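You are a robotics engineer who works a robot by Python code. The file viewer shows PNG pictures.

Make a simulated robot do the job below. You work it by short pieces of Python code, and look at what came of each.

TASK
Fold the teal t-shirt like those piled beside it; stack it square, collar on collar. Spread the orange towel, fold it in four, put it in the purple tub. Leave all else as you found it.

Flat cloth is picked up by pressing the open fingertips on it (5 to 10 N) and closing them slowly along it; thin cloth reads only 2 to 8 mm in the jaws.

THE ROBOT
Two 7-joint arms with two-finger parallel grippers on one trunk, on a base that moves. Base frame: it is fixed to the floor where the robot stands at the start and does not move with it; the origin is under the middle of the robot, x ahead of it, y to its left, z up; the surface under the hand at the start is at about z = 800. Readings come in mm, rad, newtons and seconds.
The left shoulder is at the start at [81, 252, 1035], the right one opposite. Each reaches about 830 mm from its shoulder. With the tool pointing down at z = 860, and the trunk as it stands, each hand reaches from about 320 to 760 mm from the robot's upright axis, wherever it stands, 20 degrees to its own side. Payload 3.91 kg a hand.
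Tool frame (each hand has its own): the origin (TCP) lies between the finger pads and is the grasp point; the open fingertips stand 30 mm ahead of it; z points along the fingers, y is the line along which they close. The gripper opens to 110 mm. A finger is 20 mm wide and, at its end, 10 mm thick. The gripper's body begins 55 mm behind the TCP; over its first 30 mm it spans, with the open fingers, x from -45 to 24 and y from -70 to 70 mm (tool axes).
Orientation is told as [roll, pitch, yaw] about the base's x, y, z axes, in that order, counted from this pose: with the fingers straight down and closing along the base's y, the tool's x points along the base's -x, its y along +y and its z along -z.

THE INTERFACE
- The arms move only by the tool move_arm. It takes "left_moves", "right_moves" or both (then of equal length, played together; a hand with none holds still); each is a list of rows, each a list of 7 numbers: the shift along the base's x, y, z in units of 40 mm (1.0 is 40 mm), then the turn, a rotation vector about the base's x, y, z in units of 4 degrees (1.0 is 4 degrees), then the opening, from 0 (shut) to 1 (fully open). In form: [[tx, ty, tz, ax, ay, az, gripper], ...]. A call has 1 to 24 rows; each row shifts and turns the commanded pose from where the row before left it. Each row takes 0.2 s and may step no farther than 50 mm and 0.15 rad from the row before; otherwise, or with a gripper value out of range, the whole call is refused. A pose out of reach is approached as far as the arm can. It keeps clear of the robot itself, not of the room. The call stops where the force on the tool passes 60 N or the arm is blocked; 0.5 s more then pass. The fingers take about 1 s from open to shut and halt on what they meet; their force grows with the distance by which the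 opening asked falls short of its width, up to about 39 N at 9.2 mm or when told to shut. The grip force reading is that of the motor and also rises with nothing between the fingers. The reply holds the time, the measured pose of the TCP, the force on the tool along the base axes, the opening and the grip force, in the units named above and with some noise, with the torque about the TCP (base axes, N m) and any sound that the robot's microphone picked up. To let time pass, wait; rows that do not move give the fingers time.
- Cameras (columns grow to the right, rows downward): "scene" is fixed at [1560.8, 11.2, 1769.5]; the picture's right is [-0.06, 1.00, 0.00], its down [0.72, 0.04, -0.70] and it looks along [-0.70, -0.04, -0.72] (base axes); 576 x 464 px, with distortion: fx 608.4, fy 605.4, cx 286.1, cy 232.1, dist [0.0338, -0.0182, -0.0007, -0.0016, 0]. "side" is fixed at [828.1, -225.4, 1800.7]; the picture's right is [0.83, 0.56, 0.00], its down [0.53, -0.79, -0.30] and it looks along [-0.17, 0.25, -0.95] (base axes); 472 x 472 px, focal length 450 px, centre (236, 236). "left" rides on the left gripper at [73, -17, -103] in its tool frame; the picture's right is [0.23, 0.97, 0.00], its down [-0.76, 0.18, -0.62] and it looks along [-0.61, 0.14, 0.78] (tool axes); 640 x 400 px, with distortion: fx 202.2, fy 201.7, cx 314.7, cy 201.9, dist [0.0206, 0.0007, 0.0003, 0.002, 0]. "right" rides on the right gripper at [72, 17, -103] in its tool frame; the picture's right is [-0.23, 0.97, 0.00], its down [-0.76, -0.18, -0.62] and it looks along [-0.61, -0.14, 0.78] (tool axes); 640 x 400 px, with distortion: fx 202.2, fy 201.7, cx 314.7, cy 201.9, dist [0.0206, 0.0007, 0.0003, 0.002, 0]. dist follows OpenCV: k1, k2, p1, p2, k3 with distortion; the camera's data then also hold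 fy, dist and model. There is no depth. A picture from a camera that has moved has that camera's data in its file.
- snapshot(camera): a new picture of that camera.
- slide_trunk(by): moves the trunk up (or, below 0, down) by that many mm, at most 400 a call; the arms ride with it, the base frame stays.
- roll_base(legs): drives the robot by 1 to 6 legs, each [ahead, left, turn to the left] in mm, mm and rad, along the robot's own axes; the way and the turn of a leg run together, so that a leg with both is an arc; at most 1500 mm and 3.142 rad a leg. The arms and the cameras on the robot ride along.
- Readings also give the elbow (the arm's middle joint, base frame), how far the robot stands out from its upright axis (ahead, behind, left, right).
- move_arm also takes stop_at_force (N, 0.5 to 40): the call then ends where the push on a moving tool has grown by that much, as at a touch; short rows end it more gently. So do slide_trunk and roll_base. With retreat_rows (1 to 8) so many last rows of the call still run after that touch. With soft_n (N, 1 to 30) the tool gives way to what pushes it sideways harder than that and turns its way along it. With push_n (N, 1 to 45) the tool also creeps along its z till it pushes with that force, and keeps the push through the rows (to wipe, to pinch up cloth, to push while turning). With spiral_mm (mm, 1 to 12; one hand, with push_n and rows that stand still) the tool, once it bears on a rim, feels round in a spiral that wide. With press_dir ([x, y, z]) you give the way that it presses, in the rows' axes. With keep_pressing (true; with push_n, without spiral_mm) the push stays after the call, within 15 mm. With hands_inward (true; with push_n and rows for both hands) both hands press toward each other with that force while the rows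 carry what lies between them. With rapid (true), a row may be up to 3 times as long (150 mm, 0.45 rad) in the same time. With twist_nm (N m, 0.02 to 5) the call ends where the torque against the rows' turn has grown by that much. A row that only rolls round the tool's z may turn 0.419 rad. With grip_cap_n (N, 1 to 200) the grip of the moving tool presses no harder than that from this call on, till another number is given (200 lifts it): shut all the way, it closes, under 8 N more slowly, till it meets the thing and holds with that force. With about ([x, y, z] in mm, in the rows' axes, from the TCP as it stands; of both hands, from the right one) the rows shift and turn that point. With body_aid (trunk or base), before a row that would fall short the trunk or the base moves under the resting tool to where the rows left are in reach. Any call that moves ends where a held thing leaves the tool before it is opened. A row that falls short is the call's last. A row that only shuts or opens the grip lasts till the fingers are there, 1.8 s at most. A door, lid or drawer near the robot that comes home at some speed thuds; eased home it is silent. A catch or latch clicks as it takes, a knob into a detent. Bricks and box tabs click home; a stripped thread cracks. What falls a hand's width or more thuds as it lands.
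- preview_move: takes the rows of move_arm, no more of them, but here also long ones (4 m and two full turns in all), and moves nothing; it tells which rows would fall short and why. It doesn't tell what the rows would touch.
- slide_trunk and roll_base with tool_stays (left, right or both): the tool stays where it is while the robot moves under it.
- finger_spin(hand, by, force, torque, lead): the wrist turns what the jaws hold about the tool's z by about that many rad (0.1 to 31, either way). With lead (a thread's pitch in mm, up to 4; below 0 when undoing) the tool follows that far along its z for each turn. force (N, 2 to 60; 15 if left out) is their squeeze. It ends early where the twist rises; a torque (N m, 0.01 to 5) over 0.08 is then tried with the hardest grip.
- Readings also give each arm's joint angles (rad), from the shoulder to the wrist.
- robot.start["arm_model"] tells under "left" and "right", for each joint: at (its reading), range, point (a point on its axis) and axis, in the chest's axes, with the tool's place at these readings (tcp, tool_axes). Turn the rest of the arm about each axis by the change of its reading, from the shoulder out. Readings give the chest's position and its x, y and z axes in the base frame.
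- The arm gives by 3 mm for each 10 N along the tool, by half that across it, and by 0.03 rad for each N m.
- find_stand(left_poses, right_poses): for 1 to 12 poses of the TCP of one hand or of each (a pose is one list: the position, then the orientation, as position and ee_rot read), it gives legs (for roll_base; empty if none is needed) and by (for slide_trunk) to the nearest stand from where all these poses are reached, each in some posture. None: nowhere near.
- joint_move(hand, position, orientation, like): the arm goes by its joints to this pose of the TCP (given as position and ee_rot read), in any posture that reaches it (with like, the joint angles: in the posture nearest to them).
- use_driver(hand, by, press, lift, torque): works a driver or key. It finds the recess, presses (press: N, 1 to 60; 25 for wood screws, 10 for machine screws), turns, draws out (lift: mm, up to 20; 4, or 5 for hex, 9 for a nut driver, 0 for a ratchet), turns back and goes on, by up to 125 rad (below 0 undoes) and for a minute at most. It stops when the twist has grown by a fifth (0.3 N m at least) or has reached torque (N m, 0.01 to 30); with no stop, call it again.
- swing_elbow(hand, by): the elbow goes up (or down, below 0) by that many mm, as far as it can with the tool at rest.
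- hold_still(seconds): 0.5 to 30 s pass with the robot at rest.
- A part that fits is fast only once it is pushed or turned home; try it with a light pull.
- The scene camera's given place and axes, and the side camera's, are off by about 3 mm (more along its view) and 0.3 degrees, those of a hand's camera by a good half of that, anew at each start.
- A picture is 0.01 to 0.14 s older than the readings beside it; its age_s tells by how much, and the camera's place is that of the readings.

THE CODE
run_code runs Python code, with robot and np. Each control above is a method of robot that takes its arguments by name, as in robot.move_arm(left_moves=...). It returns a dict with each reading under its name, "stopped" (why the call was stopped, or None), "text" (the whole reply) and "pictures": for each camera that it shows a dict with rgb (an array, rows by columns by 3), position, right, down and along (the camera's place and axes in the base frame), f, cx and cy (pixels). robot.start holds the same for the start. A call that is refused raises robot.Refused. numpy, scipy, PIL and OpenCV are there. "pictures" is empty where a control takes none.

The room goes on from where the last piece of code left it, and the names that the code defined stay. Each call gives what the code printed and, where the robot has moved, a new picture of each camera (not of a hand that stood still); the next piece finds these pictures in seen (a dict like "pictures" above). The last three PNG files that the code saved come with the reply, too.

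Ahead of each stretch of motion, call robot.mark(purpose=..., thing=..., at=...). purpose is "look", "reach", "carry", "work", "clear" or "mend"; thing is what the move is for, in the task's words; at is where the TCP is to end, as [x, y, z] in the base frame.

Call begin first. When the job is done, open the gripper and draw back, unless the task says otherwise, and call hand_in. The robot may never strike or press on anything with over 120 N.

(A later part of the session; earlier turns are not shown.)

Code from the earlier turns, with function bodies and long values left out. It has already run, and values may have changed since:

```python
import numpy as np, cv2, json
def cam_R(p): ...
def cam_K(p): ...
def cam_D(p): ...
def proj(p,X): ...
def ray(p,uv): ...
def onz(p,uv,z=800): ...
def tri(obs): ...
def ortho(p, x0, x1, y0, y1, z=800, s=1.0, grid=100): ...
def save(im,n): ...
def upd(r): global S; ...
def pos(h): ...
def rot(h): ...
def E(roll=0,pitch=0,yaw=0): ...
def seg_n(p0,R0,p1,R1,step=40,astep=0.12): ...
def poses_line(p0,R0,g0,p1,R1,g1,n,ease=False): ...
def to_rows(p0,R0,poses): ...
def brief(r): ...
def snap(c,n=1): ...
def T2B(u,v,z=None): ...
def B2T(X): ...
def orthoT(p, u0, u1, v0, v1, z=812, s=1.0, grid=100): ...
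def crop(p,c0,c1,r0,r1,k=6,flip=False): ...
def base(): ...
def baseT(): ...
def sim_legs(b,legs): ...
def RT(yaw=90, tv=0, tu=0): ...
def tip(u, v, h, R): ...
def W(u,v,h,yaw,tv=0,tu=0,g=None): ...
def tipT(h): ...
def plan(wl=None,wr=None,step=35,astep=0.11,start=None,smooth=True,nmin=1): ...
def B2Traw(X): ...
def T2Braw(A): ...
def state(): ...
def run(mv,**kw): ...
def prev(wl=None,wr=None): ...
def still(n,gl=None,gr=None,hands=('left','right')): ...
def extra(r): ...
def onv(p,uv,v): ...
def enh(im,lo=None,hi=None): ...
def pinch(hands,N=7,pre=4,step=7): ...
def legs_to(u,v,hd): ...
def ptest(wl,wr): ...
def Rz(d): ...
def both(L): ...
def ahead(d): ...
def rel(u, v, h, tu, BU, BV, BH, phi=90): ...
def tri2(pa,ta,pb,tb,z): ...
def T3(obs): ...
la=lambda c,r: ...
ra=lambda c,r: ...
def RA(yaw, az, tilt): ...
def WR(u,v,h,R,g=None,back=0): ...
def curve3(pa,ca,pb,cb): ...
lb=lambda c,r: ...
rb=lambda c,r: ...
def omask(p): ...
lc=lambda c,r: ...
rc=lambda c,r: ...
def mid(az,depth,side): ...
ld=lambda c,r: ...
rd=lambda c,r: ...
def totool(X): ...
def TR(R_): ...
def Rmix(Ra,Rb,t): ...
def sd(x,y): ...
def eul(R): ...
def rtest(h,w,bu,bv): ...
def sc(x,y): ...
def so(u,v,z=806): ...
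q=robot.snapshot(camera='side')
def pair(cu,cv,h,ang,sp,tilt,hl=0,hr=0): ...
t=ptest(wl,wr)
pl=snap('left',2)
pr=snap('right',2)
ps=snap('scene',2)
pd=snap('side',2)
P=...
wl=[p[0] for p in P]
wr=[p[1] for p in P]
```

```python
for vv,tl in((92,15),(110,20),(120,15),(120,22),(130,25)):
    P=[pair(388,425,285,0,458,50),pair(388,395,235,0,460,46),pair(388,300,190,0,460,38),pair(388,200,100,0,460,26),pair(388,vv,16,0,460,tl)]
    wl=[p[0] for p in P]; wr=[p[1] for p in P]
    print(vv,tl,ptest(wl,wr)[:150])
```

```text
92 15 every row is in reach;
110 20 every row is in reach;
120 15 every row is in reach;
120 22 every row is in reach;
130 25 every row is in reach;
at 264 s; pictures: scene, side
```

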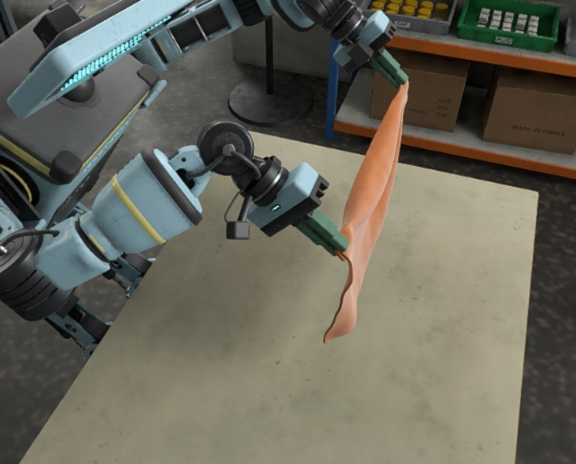

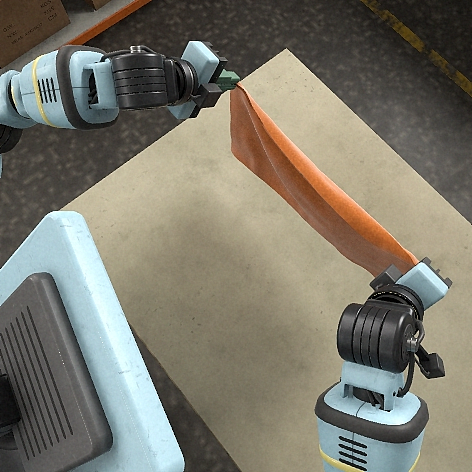

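```python
P=[pair(388,430,290,0,458,50,0,-10),pair(388,400,238,0,461,46,0,-22),pair(388,305,195,0,462,38,0,-20),pair(388,205,108,0,462,27,0,-10),pair(388,104,18,0,462,18,0,-2)]
wl=[p[0] for p in P]; wr=[p[1] for p in P]
t=ptest(wl,wr); print(t); assert 'every' in t
robot.mark(purpose='work',thing='orange towel (lay it out flat)',at=[float(x) for x in wr[-1][0]])
r=run(plan(wl,wr,step=30,astep=0.1))
ps=snap('scene',2); pd=snap('side',2)
save(crop(ps,150,430,130,400,4),'a.png'); save(orthoT(pd,60,740,-20,480,z=803,s=1.6),'b.png')
```

```text
every row is in reach;
  left tip [157.5 104.   18.2] dir [-0.    0.31 -0.95] F(u,v,z) [1.2 0.4 0.1] open 2.4 gf 39.2 elbow [-141.4  -36.5 1053. ] q [ 2.3   1.07 -1.75  2.51  1.25 -1.45 -0.11]
  right tip [619.7 103.3  15.9] dir [ 0.    0.31 -0.95] F(u,v,z) [-0.4  0.6 -0.6] open 6.0 gf 4.5 elbow [ 918.3  -36.9 1044. ] q [ 2.24  1.08 -1.7   2.51  1.23 -1.47 -0.11]
  t 268.1 base [ 384.9 -301.8   90.2] stopped None trunk [-291.0, 223.0]
at 268 s; pictures: scene, right, left, side, a.png, b.png
```

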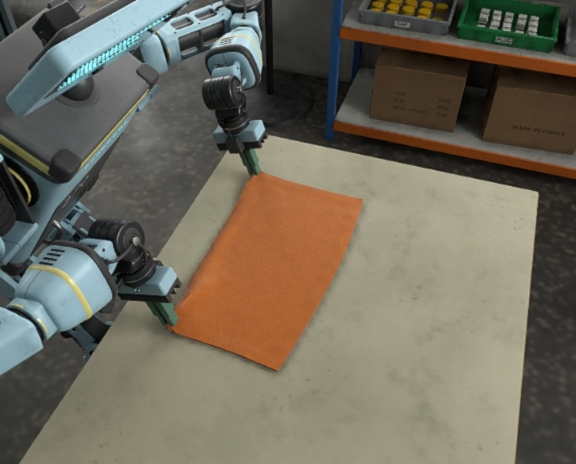

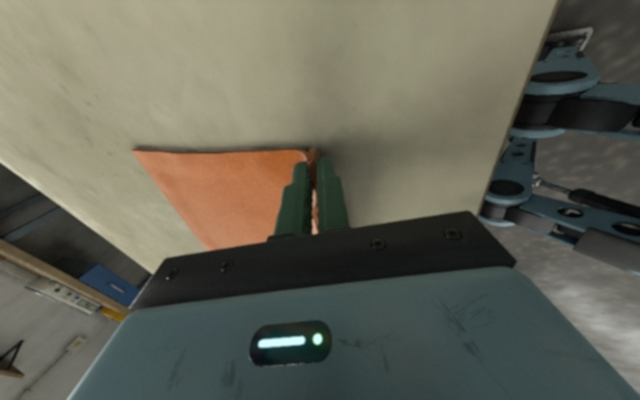

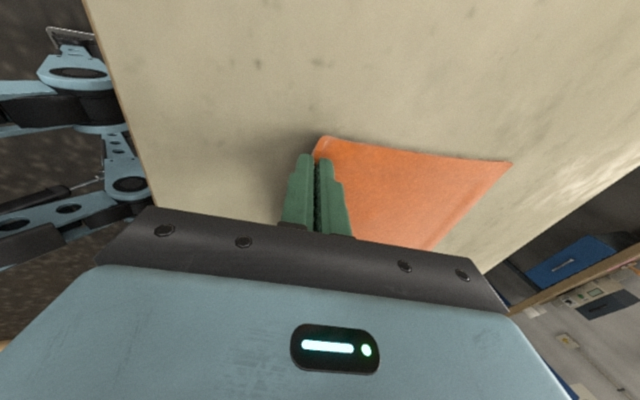

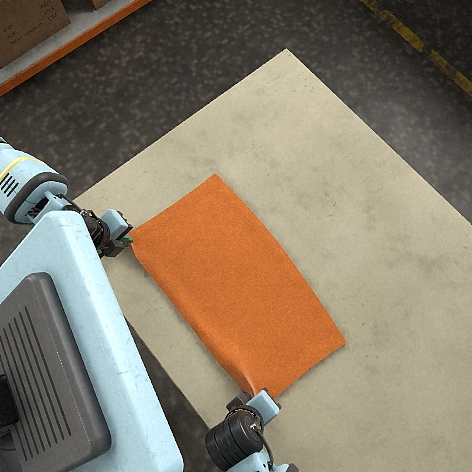

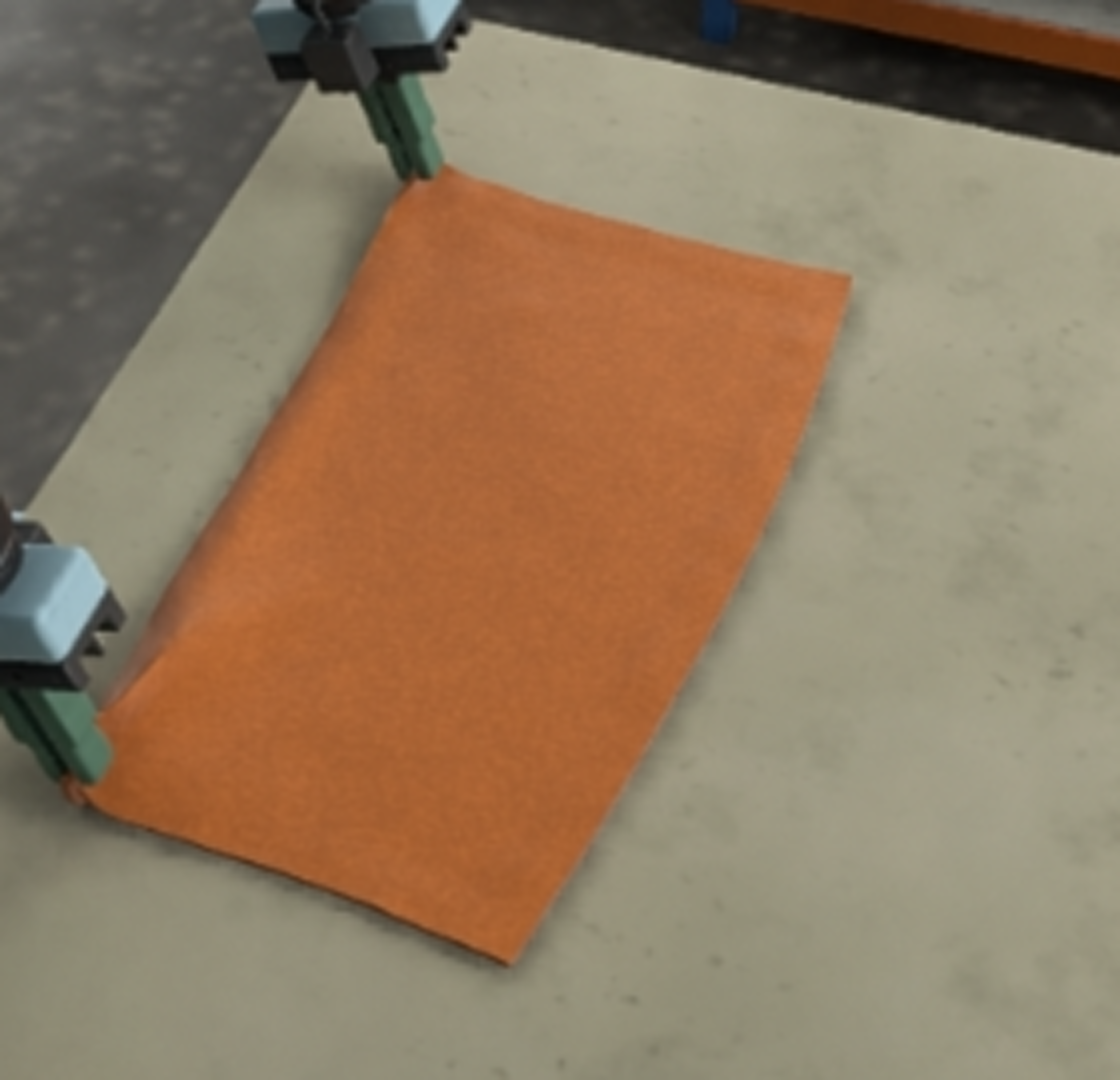

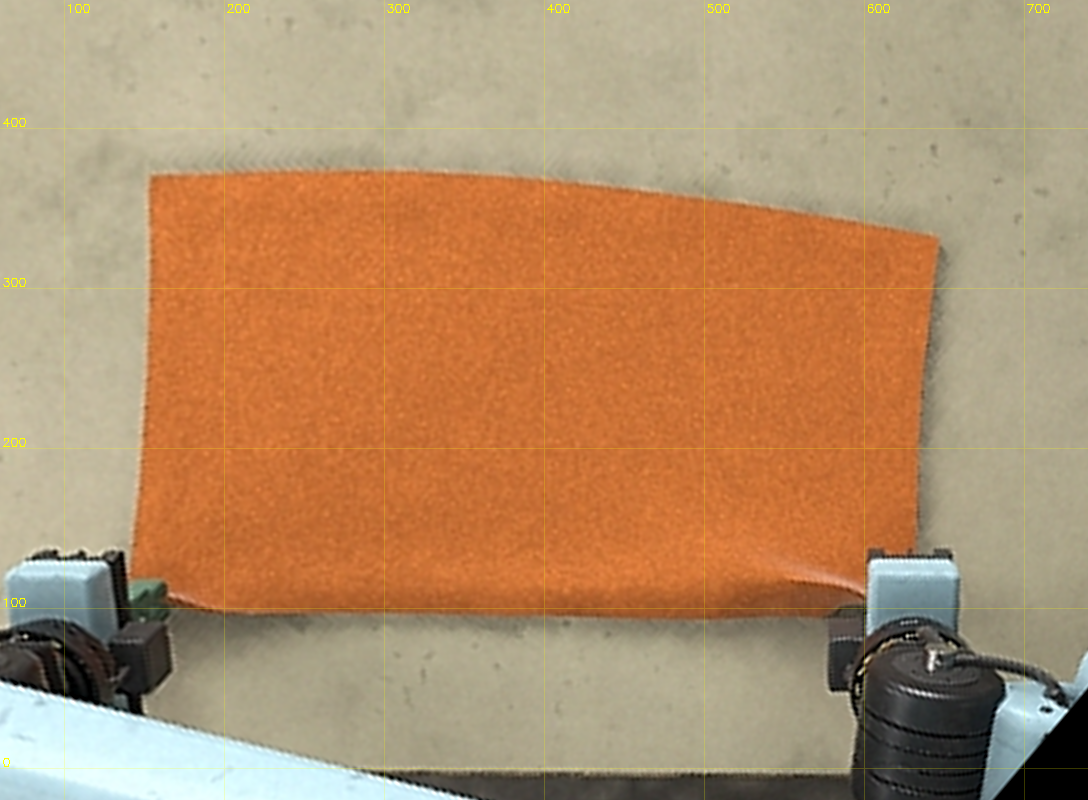

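```python
wl=[W(157,102,24,0,18,0,0.33),W(158,135,85,0,12,0,0.33)]; wr=[W(620,100,26,180,18,0,0.36),W(622,130,85,180,12,0,0.33)]
t=ptest(wl,wr); print(t); assert 'every' in t
robot.mark(purpose='clear',thing='orange towel (spread)',at=[float(x) for x in wr[-1][0]])
r=run(still(3,gl=0.3,gr=0.36))
r=run(plan(wl,wr,step=25))
ps=snap('scene',2); pd=snap('side',2)
save(crop(ps,150,430,130,400,4),'a.png'); save(orthoT(pd,60,740,-20,480,z=803,s=1.6),'b.png')
```

```text
every row is in reach;
  >> left_mean force: [0.5, -0.03, 0.47]
  >> right_mean force: [0.49, 0.09, -0.77]
  left tip [157.6 103.7  17.9] dir [-0.    0.31 -0.95] F(u,v,z) [0.4 0.1 0.5] open 33.6 gf 0.1 elbow [-141.4  -36.5 1053. ] q [ 2.3   1.07 -1.75  2.51  1.25 -1.45 -0.11]
  right tip [619.3 103.9  15.7] dir [ 0.    0.31 -0.95] F(u,v,z) [ 0.7  0.2 -0.7] open 40.0 gf 0.0 elbow [ 917.9  -36.1 1044. ] q [ 2.24  1.08 -1.7   2.51  1.23 -1.47 -0.11]
  t 269.4 base [ 384.9 -301.8   90.2] stopped None trunk [-291.0, 223.0]
  left tip [158.2 134.7  85.4] dir [ 0.    0.21 -0.98] F(u,v,z) [ 0.4 -0.2  0.3] open 36.4 gf 0.0 elbow [-129.3  -24.  1081.9] q [ 2.41  1.   -1.61  2.3   1.58 -1.55 -0.27]
  right tip [621.7 129.2  85.2] dir [-0.    0.2  -0.98] F(u,v,z) [ 0.2  0.7 -1. ] open 37.0 gf 0.1 elbow [ 909.2  -27.  1074.1] q [ 2.37  1.03 -1.56  2.31  1.58 -1.58 -0.29]
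  t 270.7 base [ 384.9 -301.8   90.2] stopped None trunk [-291.0, 223.0]
at 271 s; pictures: scene, right, left, side, a.png, b.png
```

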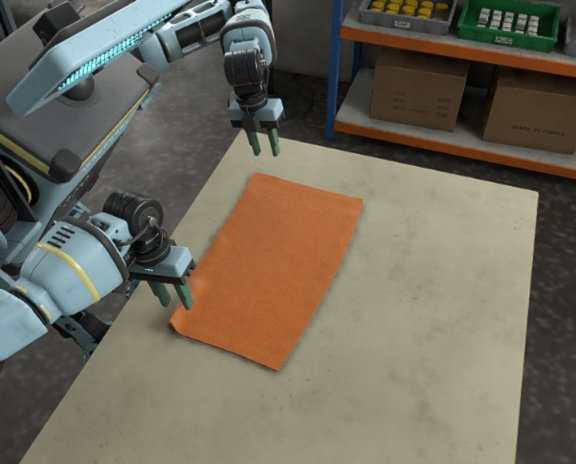

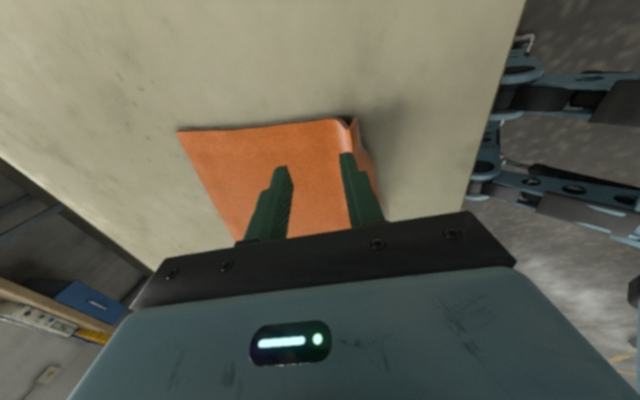

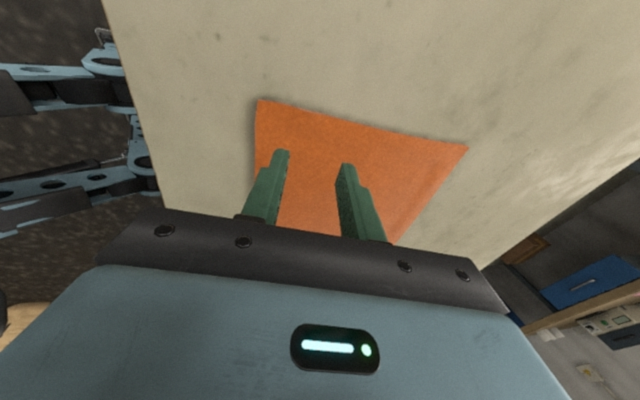

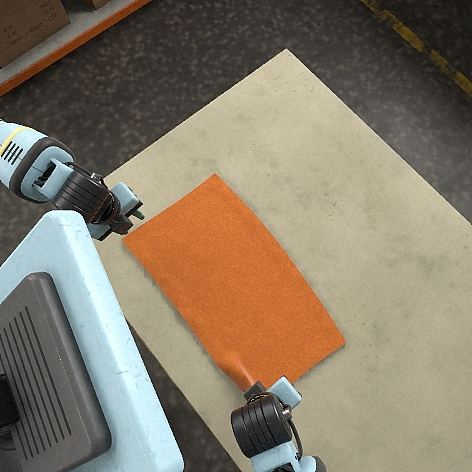

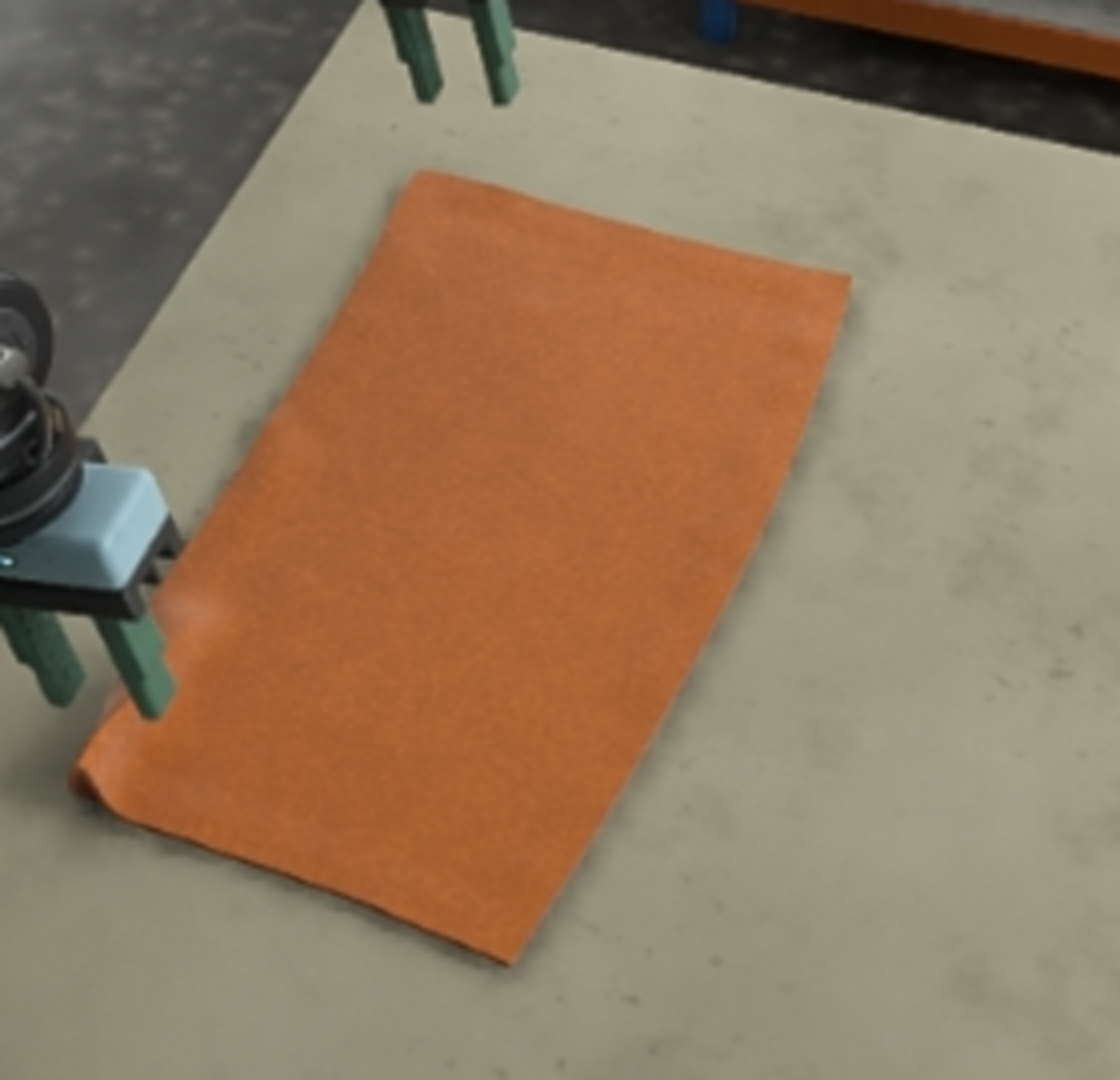

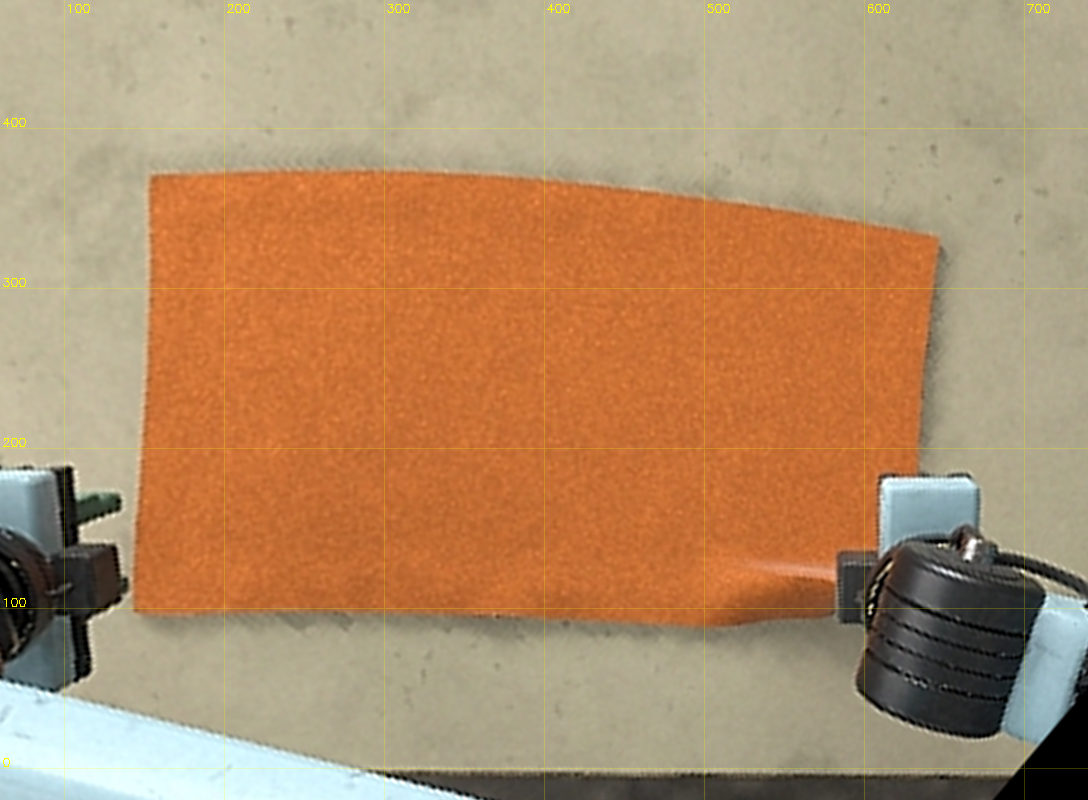

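```python
pr0=snap('right',3); pl0=snap('left',3)
save(enh(crop(pr0,290,400,90,190,8)),'c.png')
RFL=RA(1,-89,6); RFR=RA(171,-99,6)
wl=[W(165,270,90,0,4,0,0.29),WR(171,359,0,RFL,0.28,back=55)]
wr=[W(626,240,90,176,4,0,0.29),WR(628,323,0,RFR,0.28,back=55)]
t=ptest(wl+[WR(171,359,0,RFL)],wr+[WR(628,323,0,RFR),WR(630,375,15,RA(180,90,0))]); print(t)
if 'every' in t:
    robot.mark(purpose='reach',thing='orange towel (far corners)',at=[float(x) for x in WR(628,323,0,RFR)[0]])
    r=run(plan(wl,wr,step=32))
    pl=snap('left',3); pr=snap('right',3)
    save(orthoT(pl,100,260,290,450,z=803,s=5,grid=20),'a.png'); save(orthoT(pr,540,700,250,410,z=803,s=5,grid=20),'b.png')
```

```text
Traceback (most recent call last):
  File "code111", line 6, in <module>
    t=ptest(wl+[WR(171,359,0,RFL)],wr+[WR(628,323,0,RFR),WR(630,375,15,RA(180,90,0))]); print(t)
  File "code40", line 6, in ptest
    t=robot.preview_move(**mv)['text']
      ~~~~~~~~~~~~~~~~~~^^^^^^
Refused: give rows for one hand, or as many for the one as for the other
at 271 s; pictures: c.png
```

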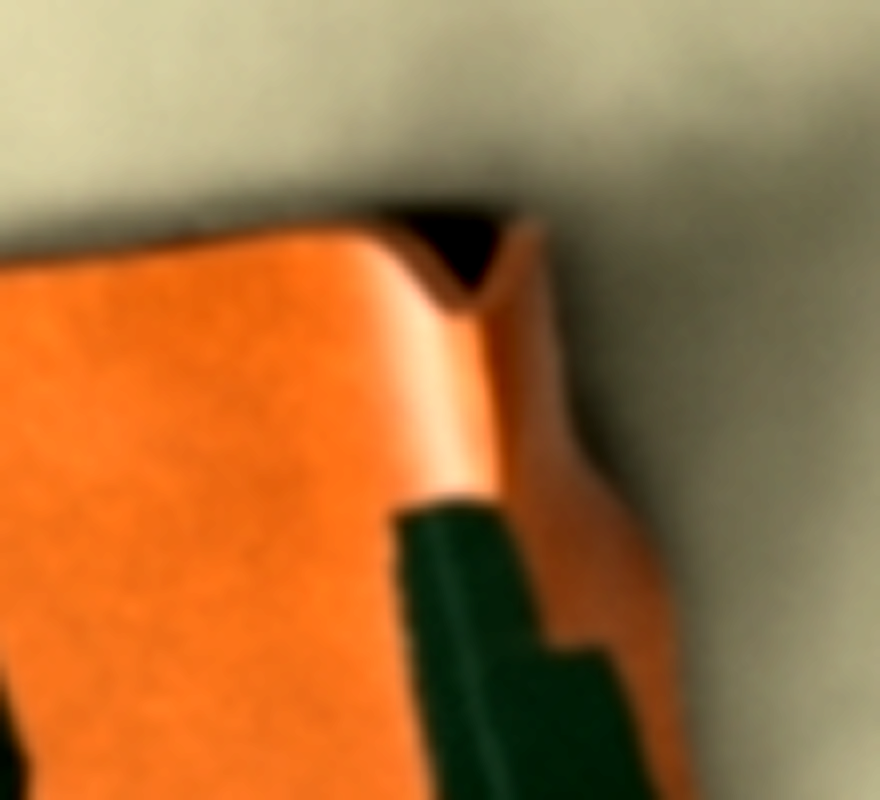

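```python
t=ptest(wl+[WR(171,359,0,RFL)]*2,wr+[WR(628,323,0,RFR),WR(632,365,12,RA(180,90,0))]); print(t)
if 'every' in t:
    robot.mark(purpose='reach',thing='orange towel (far corners)',at=[float(x) for x in WR(628,323,0,RFR)[0]])
    r=run(plan(wl,wr,step=32))
    pl=snap('left',3); pr=snap('right',3)
    save(orthoT(pl,100,260,290,450,z=803,s=5,grid=20),'a.png'); save(orthoT(pr,540,700,250,410,z=803,s=5,grid=20),'b.png')
```

```text
every row is in reach;
  left tip [170.  365.1  55.4] dir [ 0.   -0.11 -0.99] F(u,v,z) [-0.2  0.   0. ] open 30.4 gf 0.1 elbow [  56.6  102.1 1060.1] q [ 2.27  0.33 -1.66  0.8   1.73 -1.7  -1.08]
  right tip [628.5 328.6  54.7] dir [-0.02 -0.1  -0.99] F(u,v,z) [-0.2  0.2  0.4] open 31.0 gf 0.0 elbow [ 781.5   80.4 1057.9] q [ 2.26  0.53 -1.62  1.13  1.72 -1.68 -0.81]
  t 272.9 base [ 384.9 -301.9   90.2] stopped None trunk [-291.0, 223.0]
at 273 s; pictures: scene, right, left, side, a.png, b.png
```

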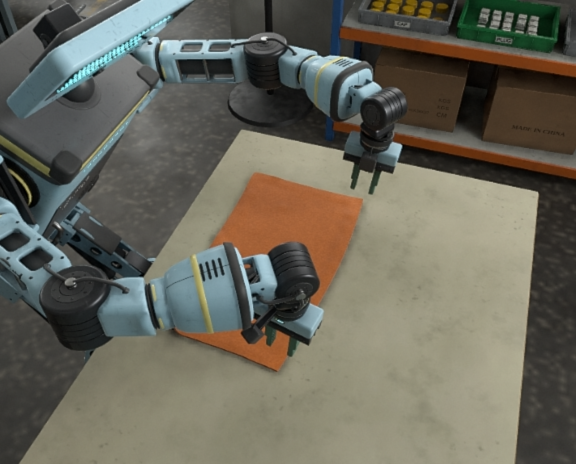

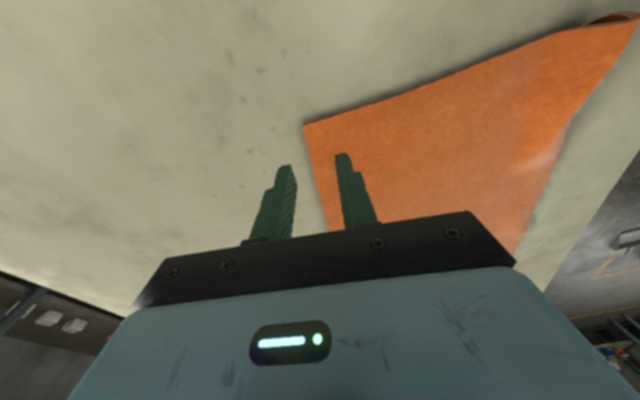

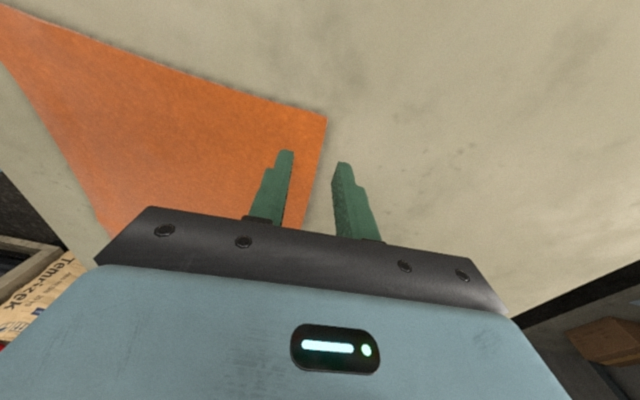

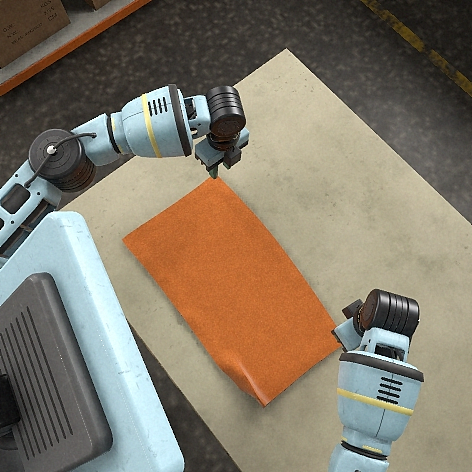

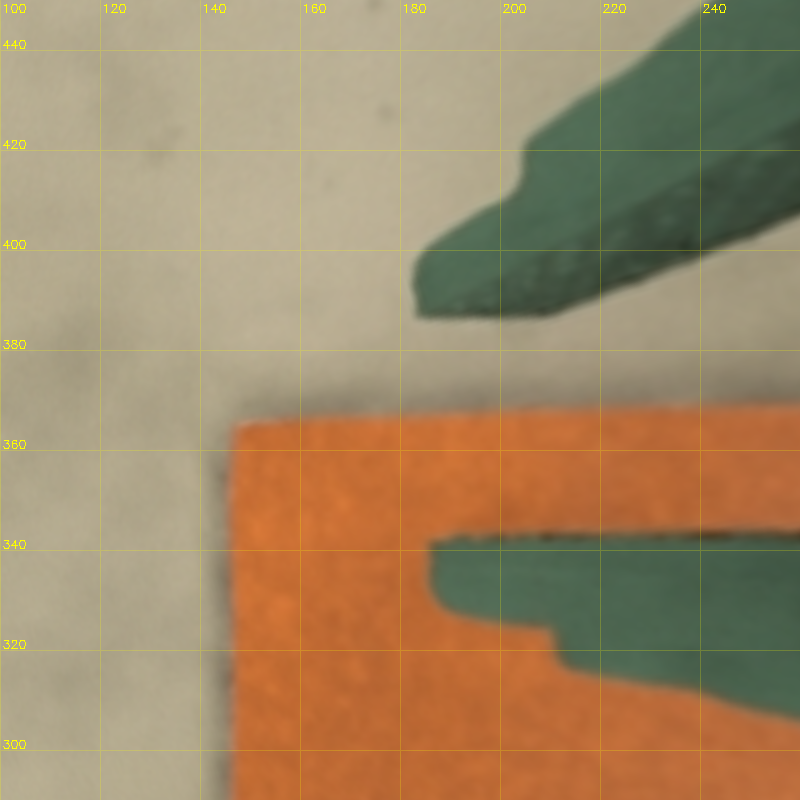

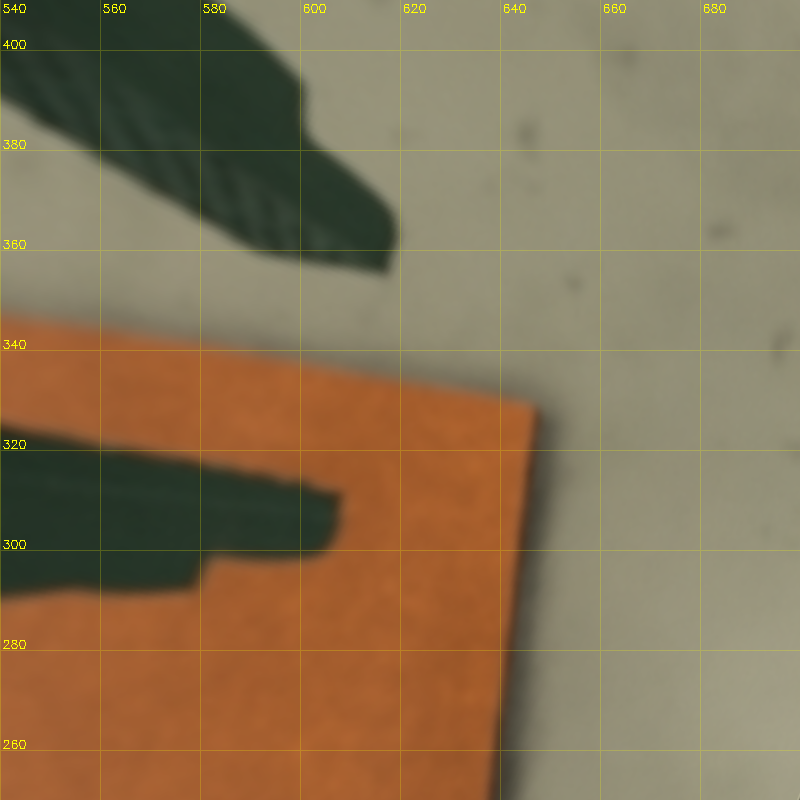

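```python
wl=[WR(163.5,355,8,RFL,0.28)]; wr=[WR(629,321,6,RFR,0.28)]
t=ptest(wl,wr); print(t); assert 'every' in t
r=run(plan(wl,wr,step=18))
r=pinch(('left','right'),N=7,pre=4,step=6)
pl=snap('left',2); pr=snap('right',2)
save(crop(pl,230,410,90,250,5),'a.png'); save(crop(pr,230,410,90,250,5),'b.png')
```

```text
every row is in reach;
  left tip [163.5 356.1   6.9] dir [ 0.   -0.1  -0.99] F(u,v,z) [-0.2  0.  -0.1] open 30.4 gf 0.2 elbow [  36.8   97.7 1041.9] q [ 2.21  0.39 -1.7   0.92  1.73 -1.6  -1.03]
  right tip [629.8 322.2   5.7] dir [-0.02 -0.1  -0.99] F(u,v,z) [0.2 0.6 0.2] open 31.0 gf 0.0 elbow [ 788.    79.3 1038.1] q [ 2.2   0.55 -1.66  1.18  1.7  -1.59 -0.78]
  t 274.0 base [ 384.9 -301.8   90.2] stopped None trunk [-291.0, 223.0]
  >> left_mean force: [0.97, 3.36, 6.33]
  >> right_mean force: [1.26, 1.91, 6.41]
  left tip [164.6 356.4   2.9] dir [ 0.01 -0.1  -1.  ] F(u,v,z) [0.4 4.1 6.7] open 7.6 gf 13.0 elbow [  34.7   97.2 1038.9] q [ 2.2   0.39 -1.7   0.92  1.72 -1.58 -1.03]
  right tip [629.8 322.4   1.7] dir [-0.02 -0.1  -0.99] F(u,v,z) [0.  2.9 6.1] open 8.2 gf 10.7 elbow [ 788.1   79.3 1034.9] q [ 2.19  0.55 -1.65  1.18  1.69 -1.59 -0.78]
  t 280.9 base [ 384.9 -301.8   90.2] stopped None trunk [-291.0, 223.0]
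at 281 s; pictures: scene, right, left, side, a.png, b.png
```

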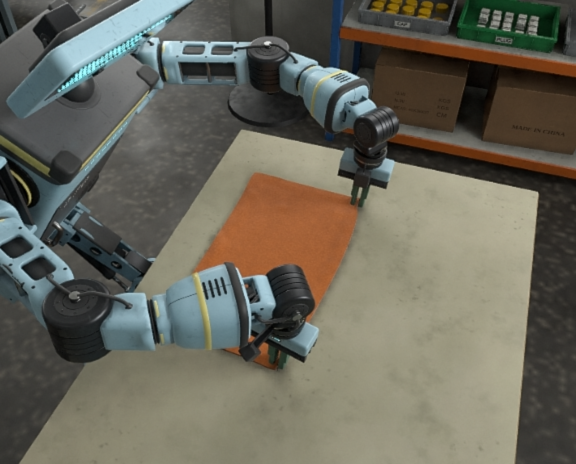

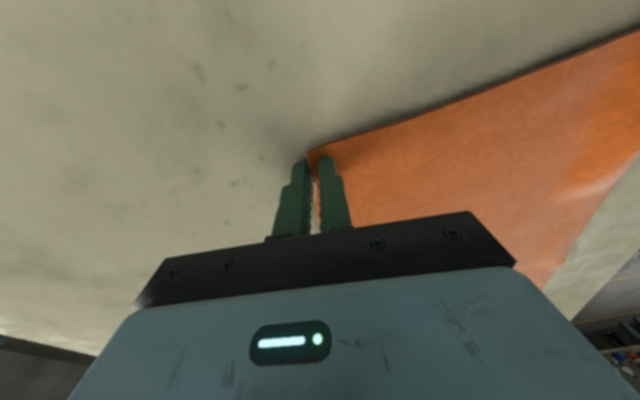

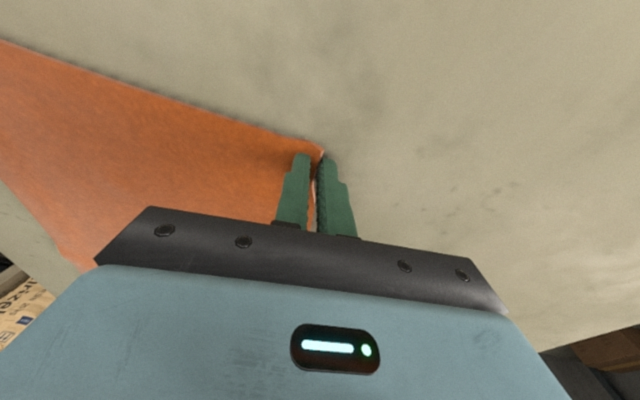

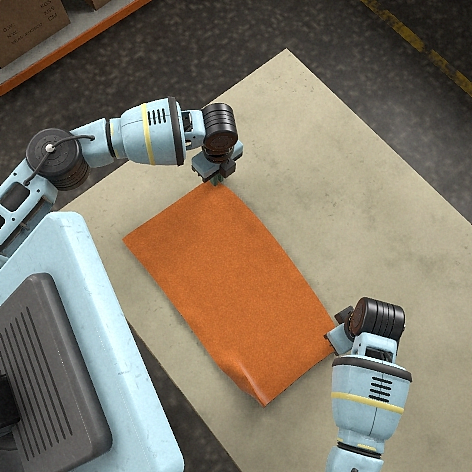

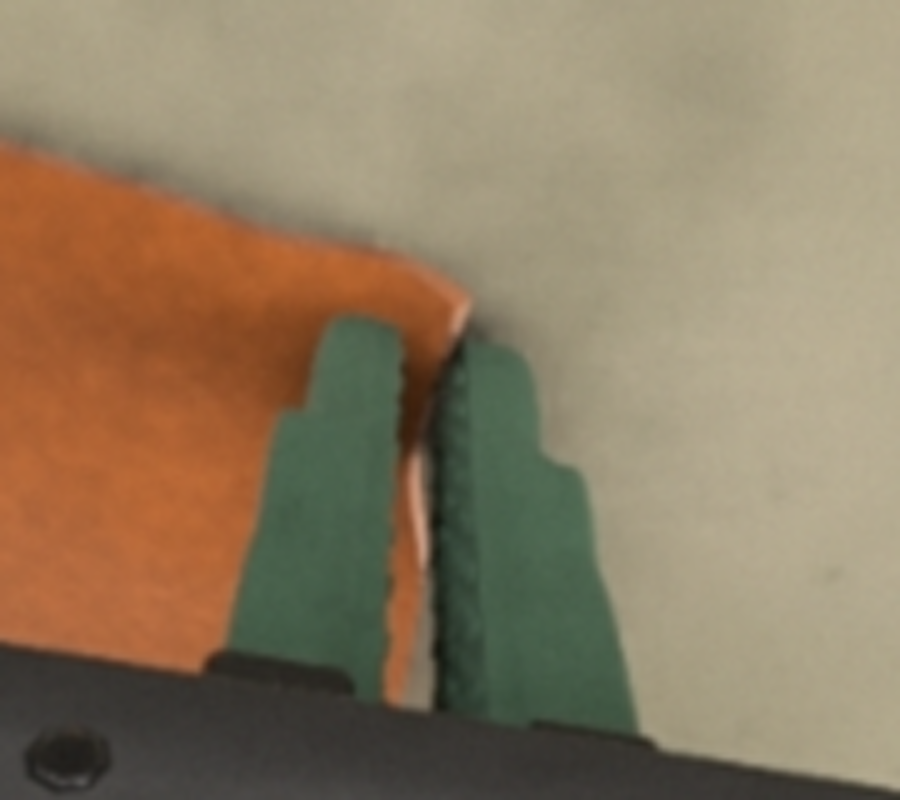

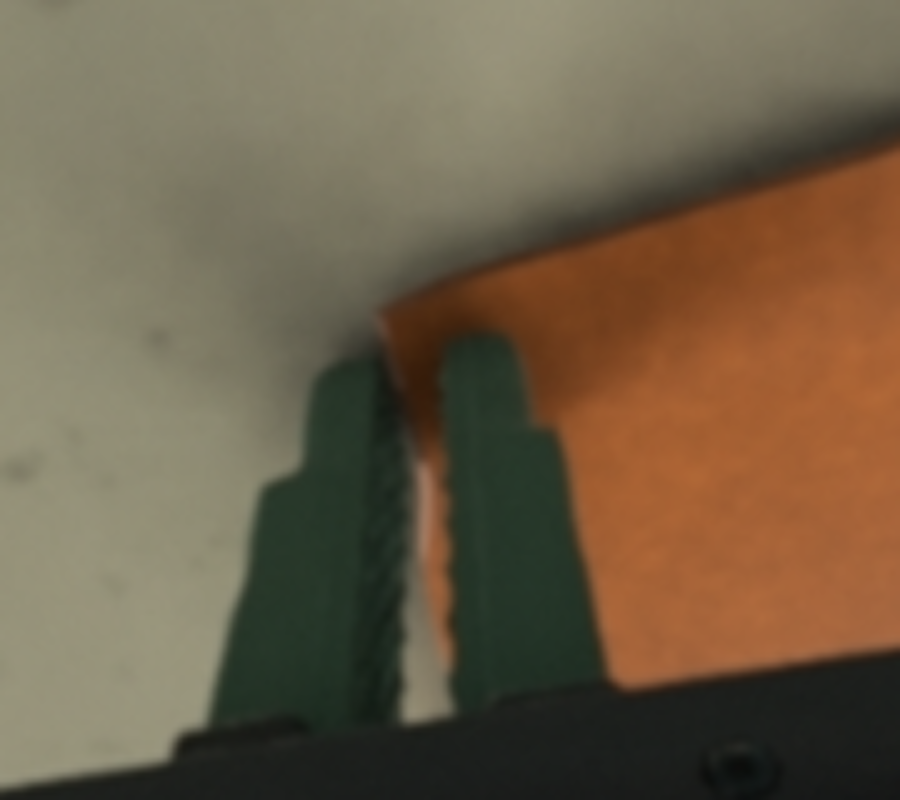

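```python
robot.mark(purpose='work',thing='orange towel (pull it square, then fold it in half)',at=[float(x) for x in WR(632,358,14,RA(178,-92,4))[0]])
wl=[WR(164,357,14,RA(0,-90,5))]; wr=[WR(630,326,14,RA(173,-97,5))]
r=run(plan(wl,wr,step=5,nmin=4))
pl=snap('left',2); pr=snap('right',2)
save(crop(pl,230,410,90,250,5),'a.png'); save(crop(pr,230,410,90,250,5),'b.png')
```

```text
left tip [163.1 354.4  11.2] dir [-0.   -0.1  -0.99] F(u,v,z) [ 0.1 -2.2  2.2] open 2.6 gf 39.0 elbow [  34.1   97.1 1042.8] q [ 2.22  0.4  -1.69  0.93  1.72 -1.6  -1.04]
  right tip [629.8 323.9  11.1] dir [-0.01 -0.09 -1.  ] F(u,v,z) [-0.4 -0.8  1.2] open 2.4 gf 38.7 elbow [ 789.3   78.5 1039. ] q [ 2.2   0.56 -1.64  1.19  1.68 -1.6  -0.82]
  t 282.4 base [ 385.  -301.9   90.2] stopped None trunk [-291.0, 223.0]
at 282 s; pictures: scene, right, left, side, a.png, b.png
```

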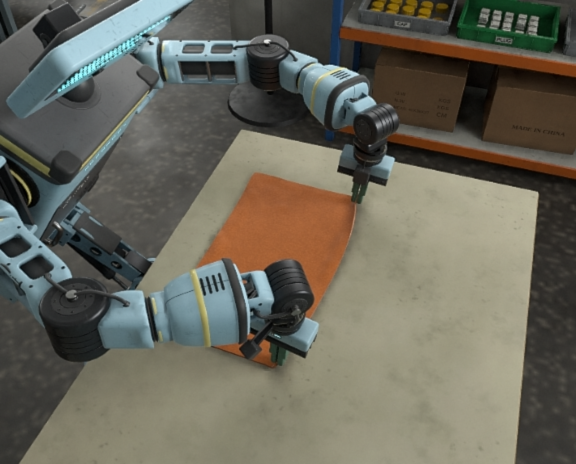

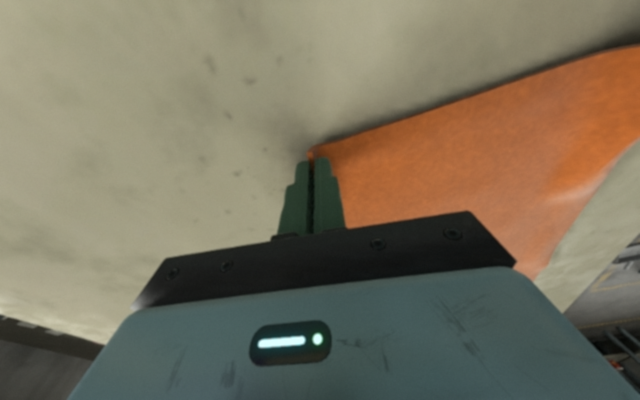

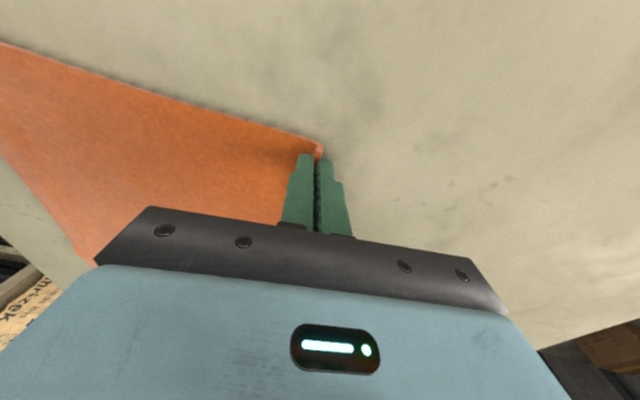

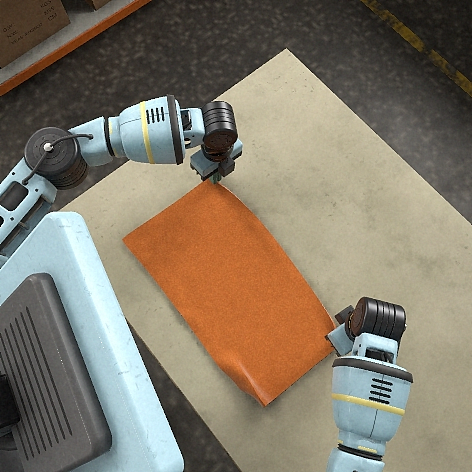

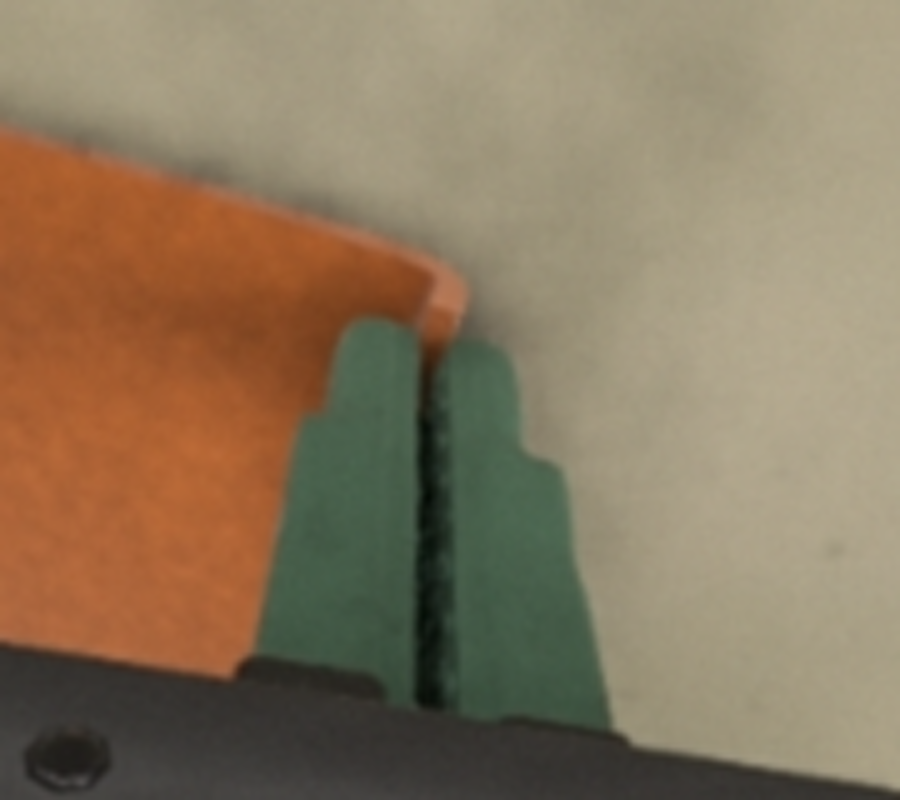

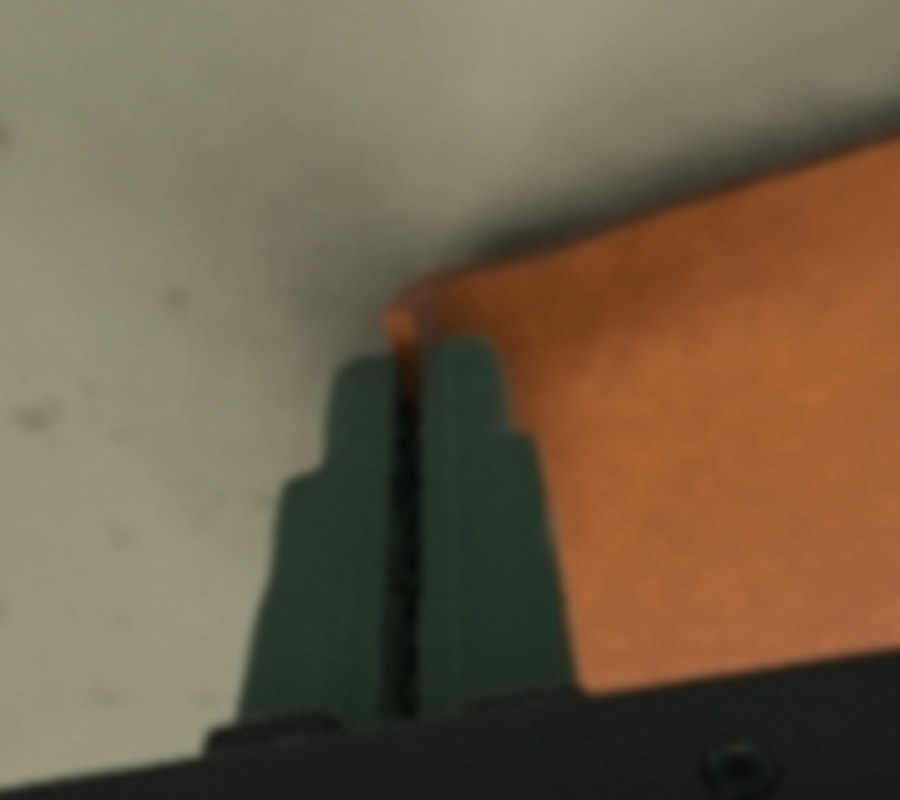

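```python
wl=[WR(161,364,13,RA(0,-90,5))]; wr=[WR(633,366,13,RA(180,-90,3))]
t=ptest(wl,wr); print(t); assert 'every' in t
r=run(plan(wl,wr,step=8))
pd=snap('side',4); ps=snap('scene',2)
save(orthoT(pd,100,700,30,430,z=803,s=1.9,grid=50),'a.png')
```

```text
every row is in reach;
  left tip [161.4 364.2  12.4] dir [-0.01 -0.09 -1.  ] F(u,v,z) [ 0.6 -1.3  1.2] open 2.4 gf 38.7 elbow [  43.    99.2 1042. ] q [ 2.22  0.37 -1.69  0.87  1.71 -1.6  -1.07]
  right tip [633.2 366.   12.9] dir [ 0.   -0.05 -1.  ] F(u,v,z) [-1.1 -0.5 -0.1] open 2.4 gf 39.0 elbow [ 753.8   93.6 1037. ] q [ 2.19  0.44 -1.63  0.94  1.64 -1.6  -1.08]
  t 284.0 base [ 384.9 -301.8   90.2] stopped None trunk [-291.0, 223.0]
at 284 s; pictures: scene, right, left, side, a.png
```

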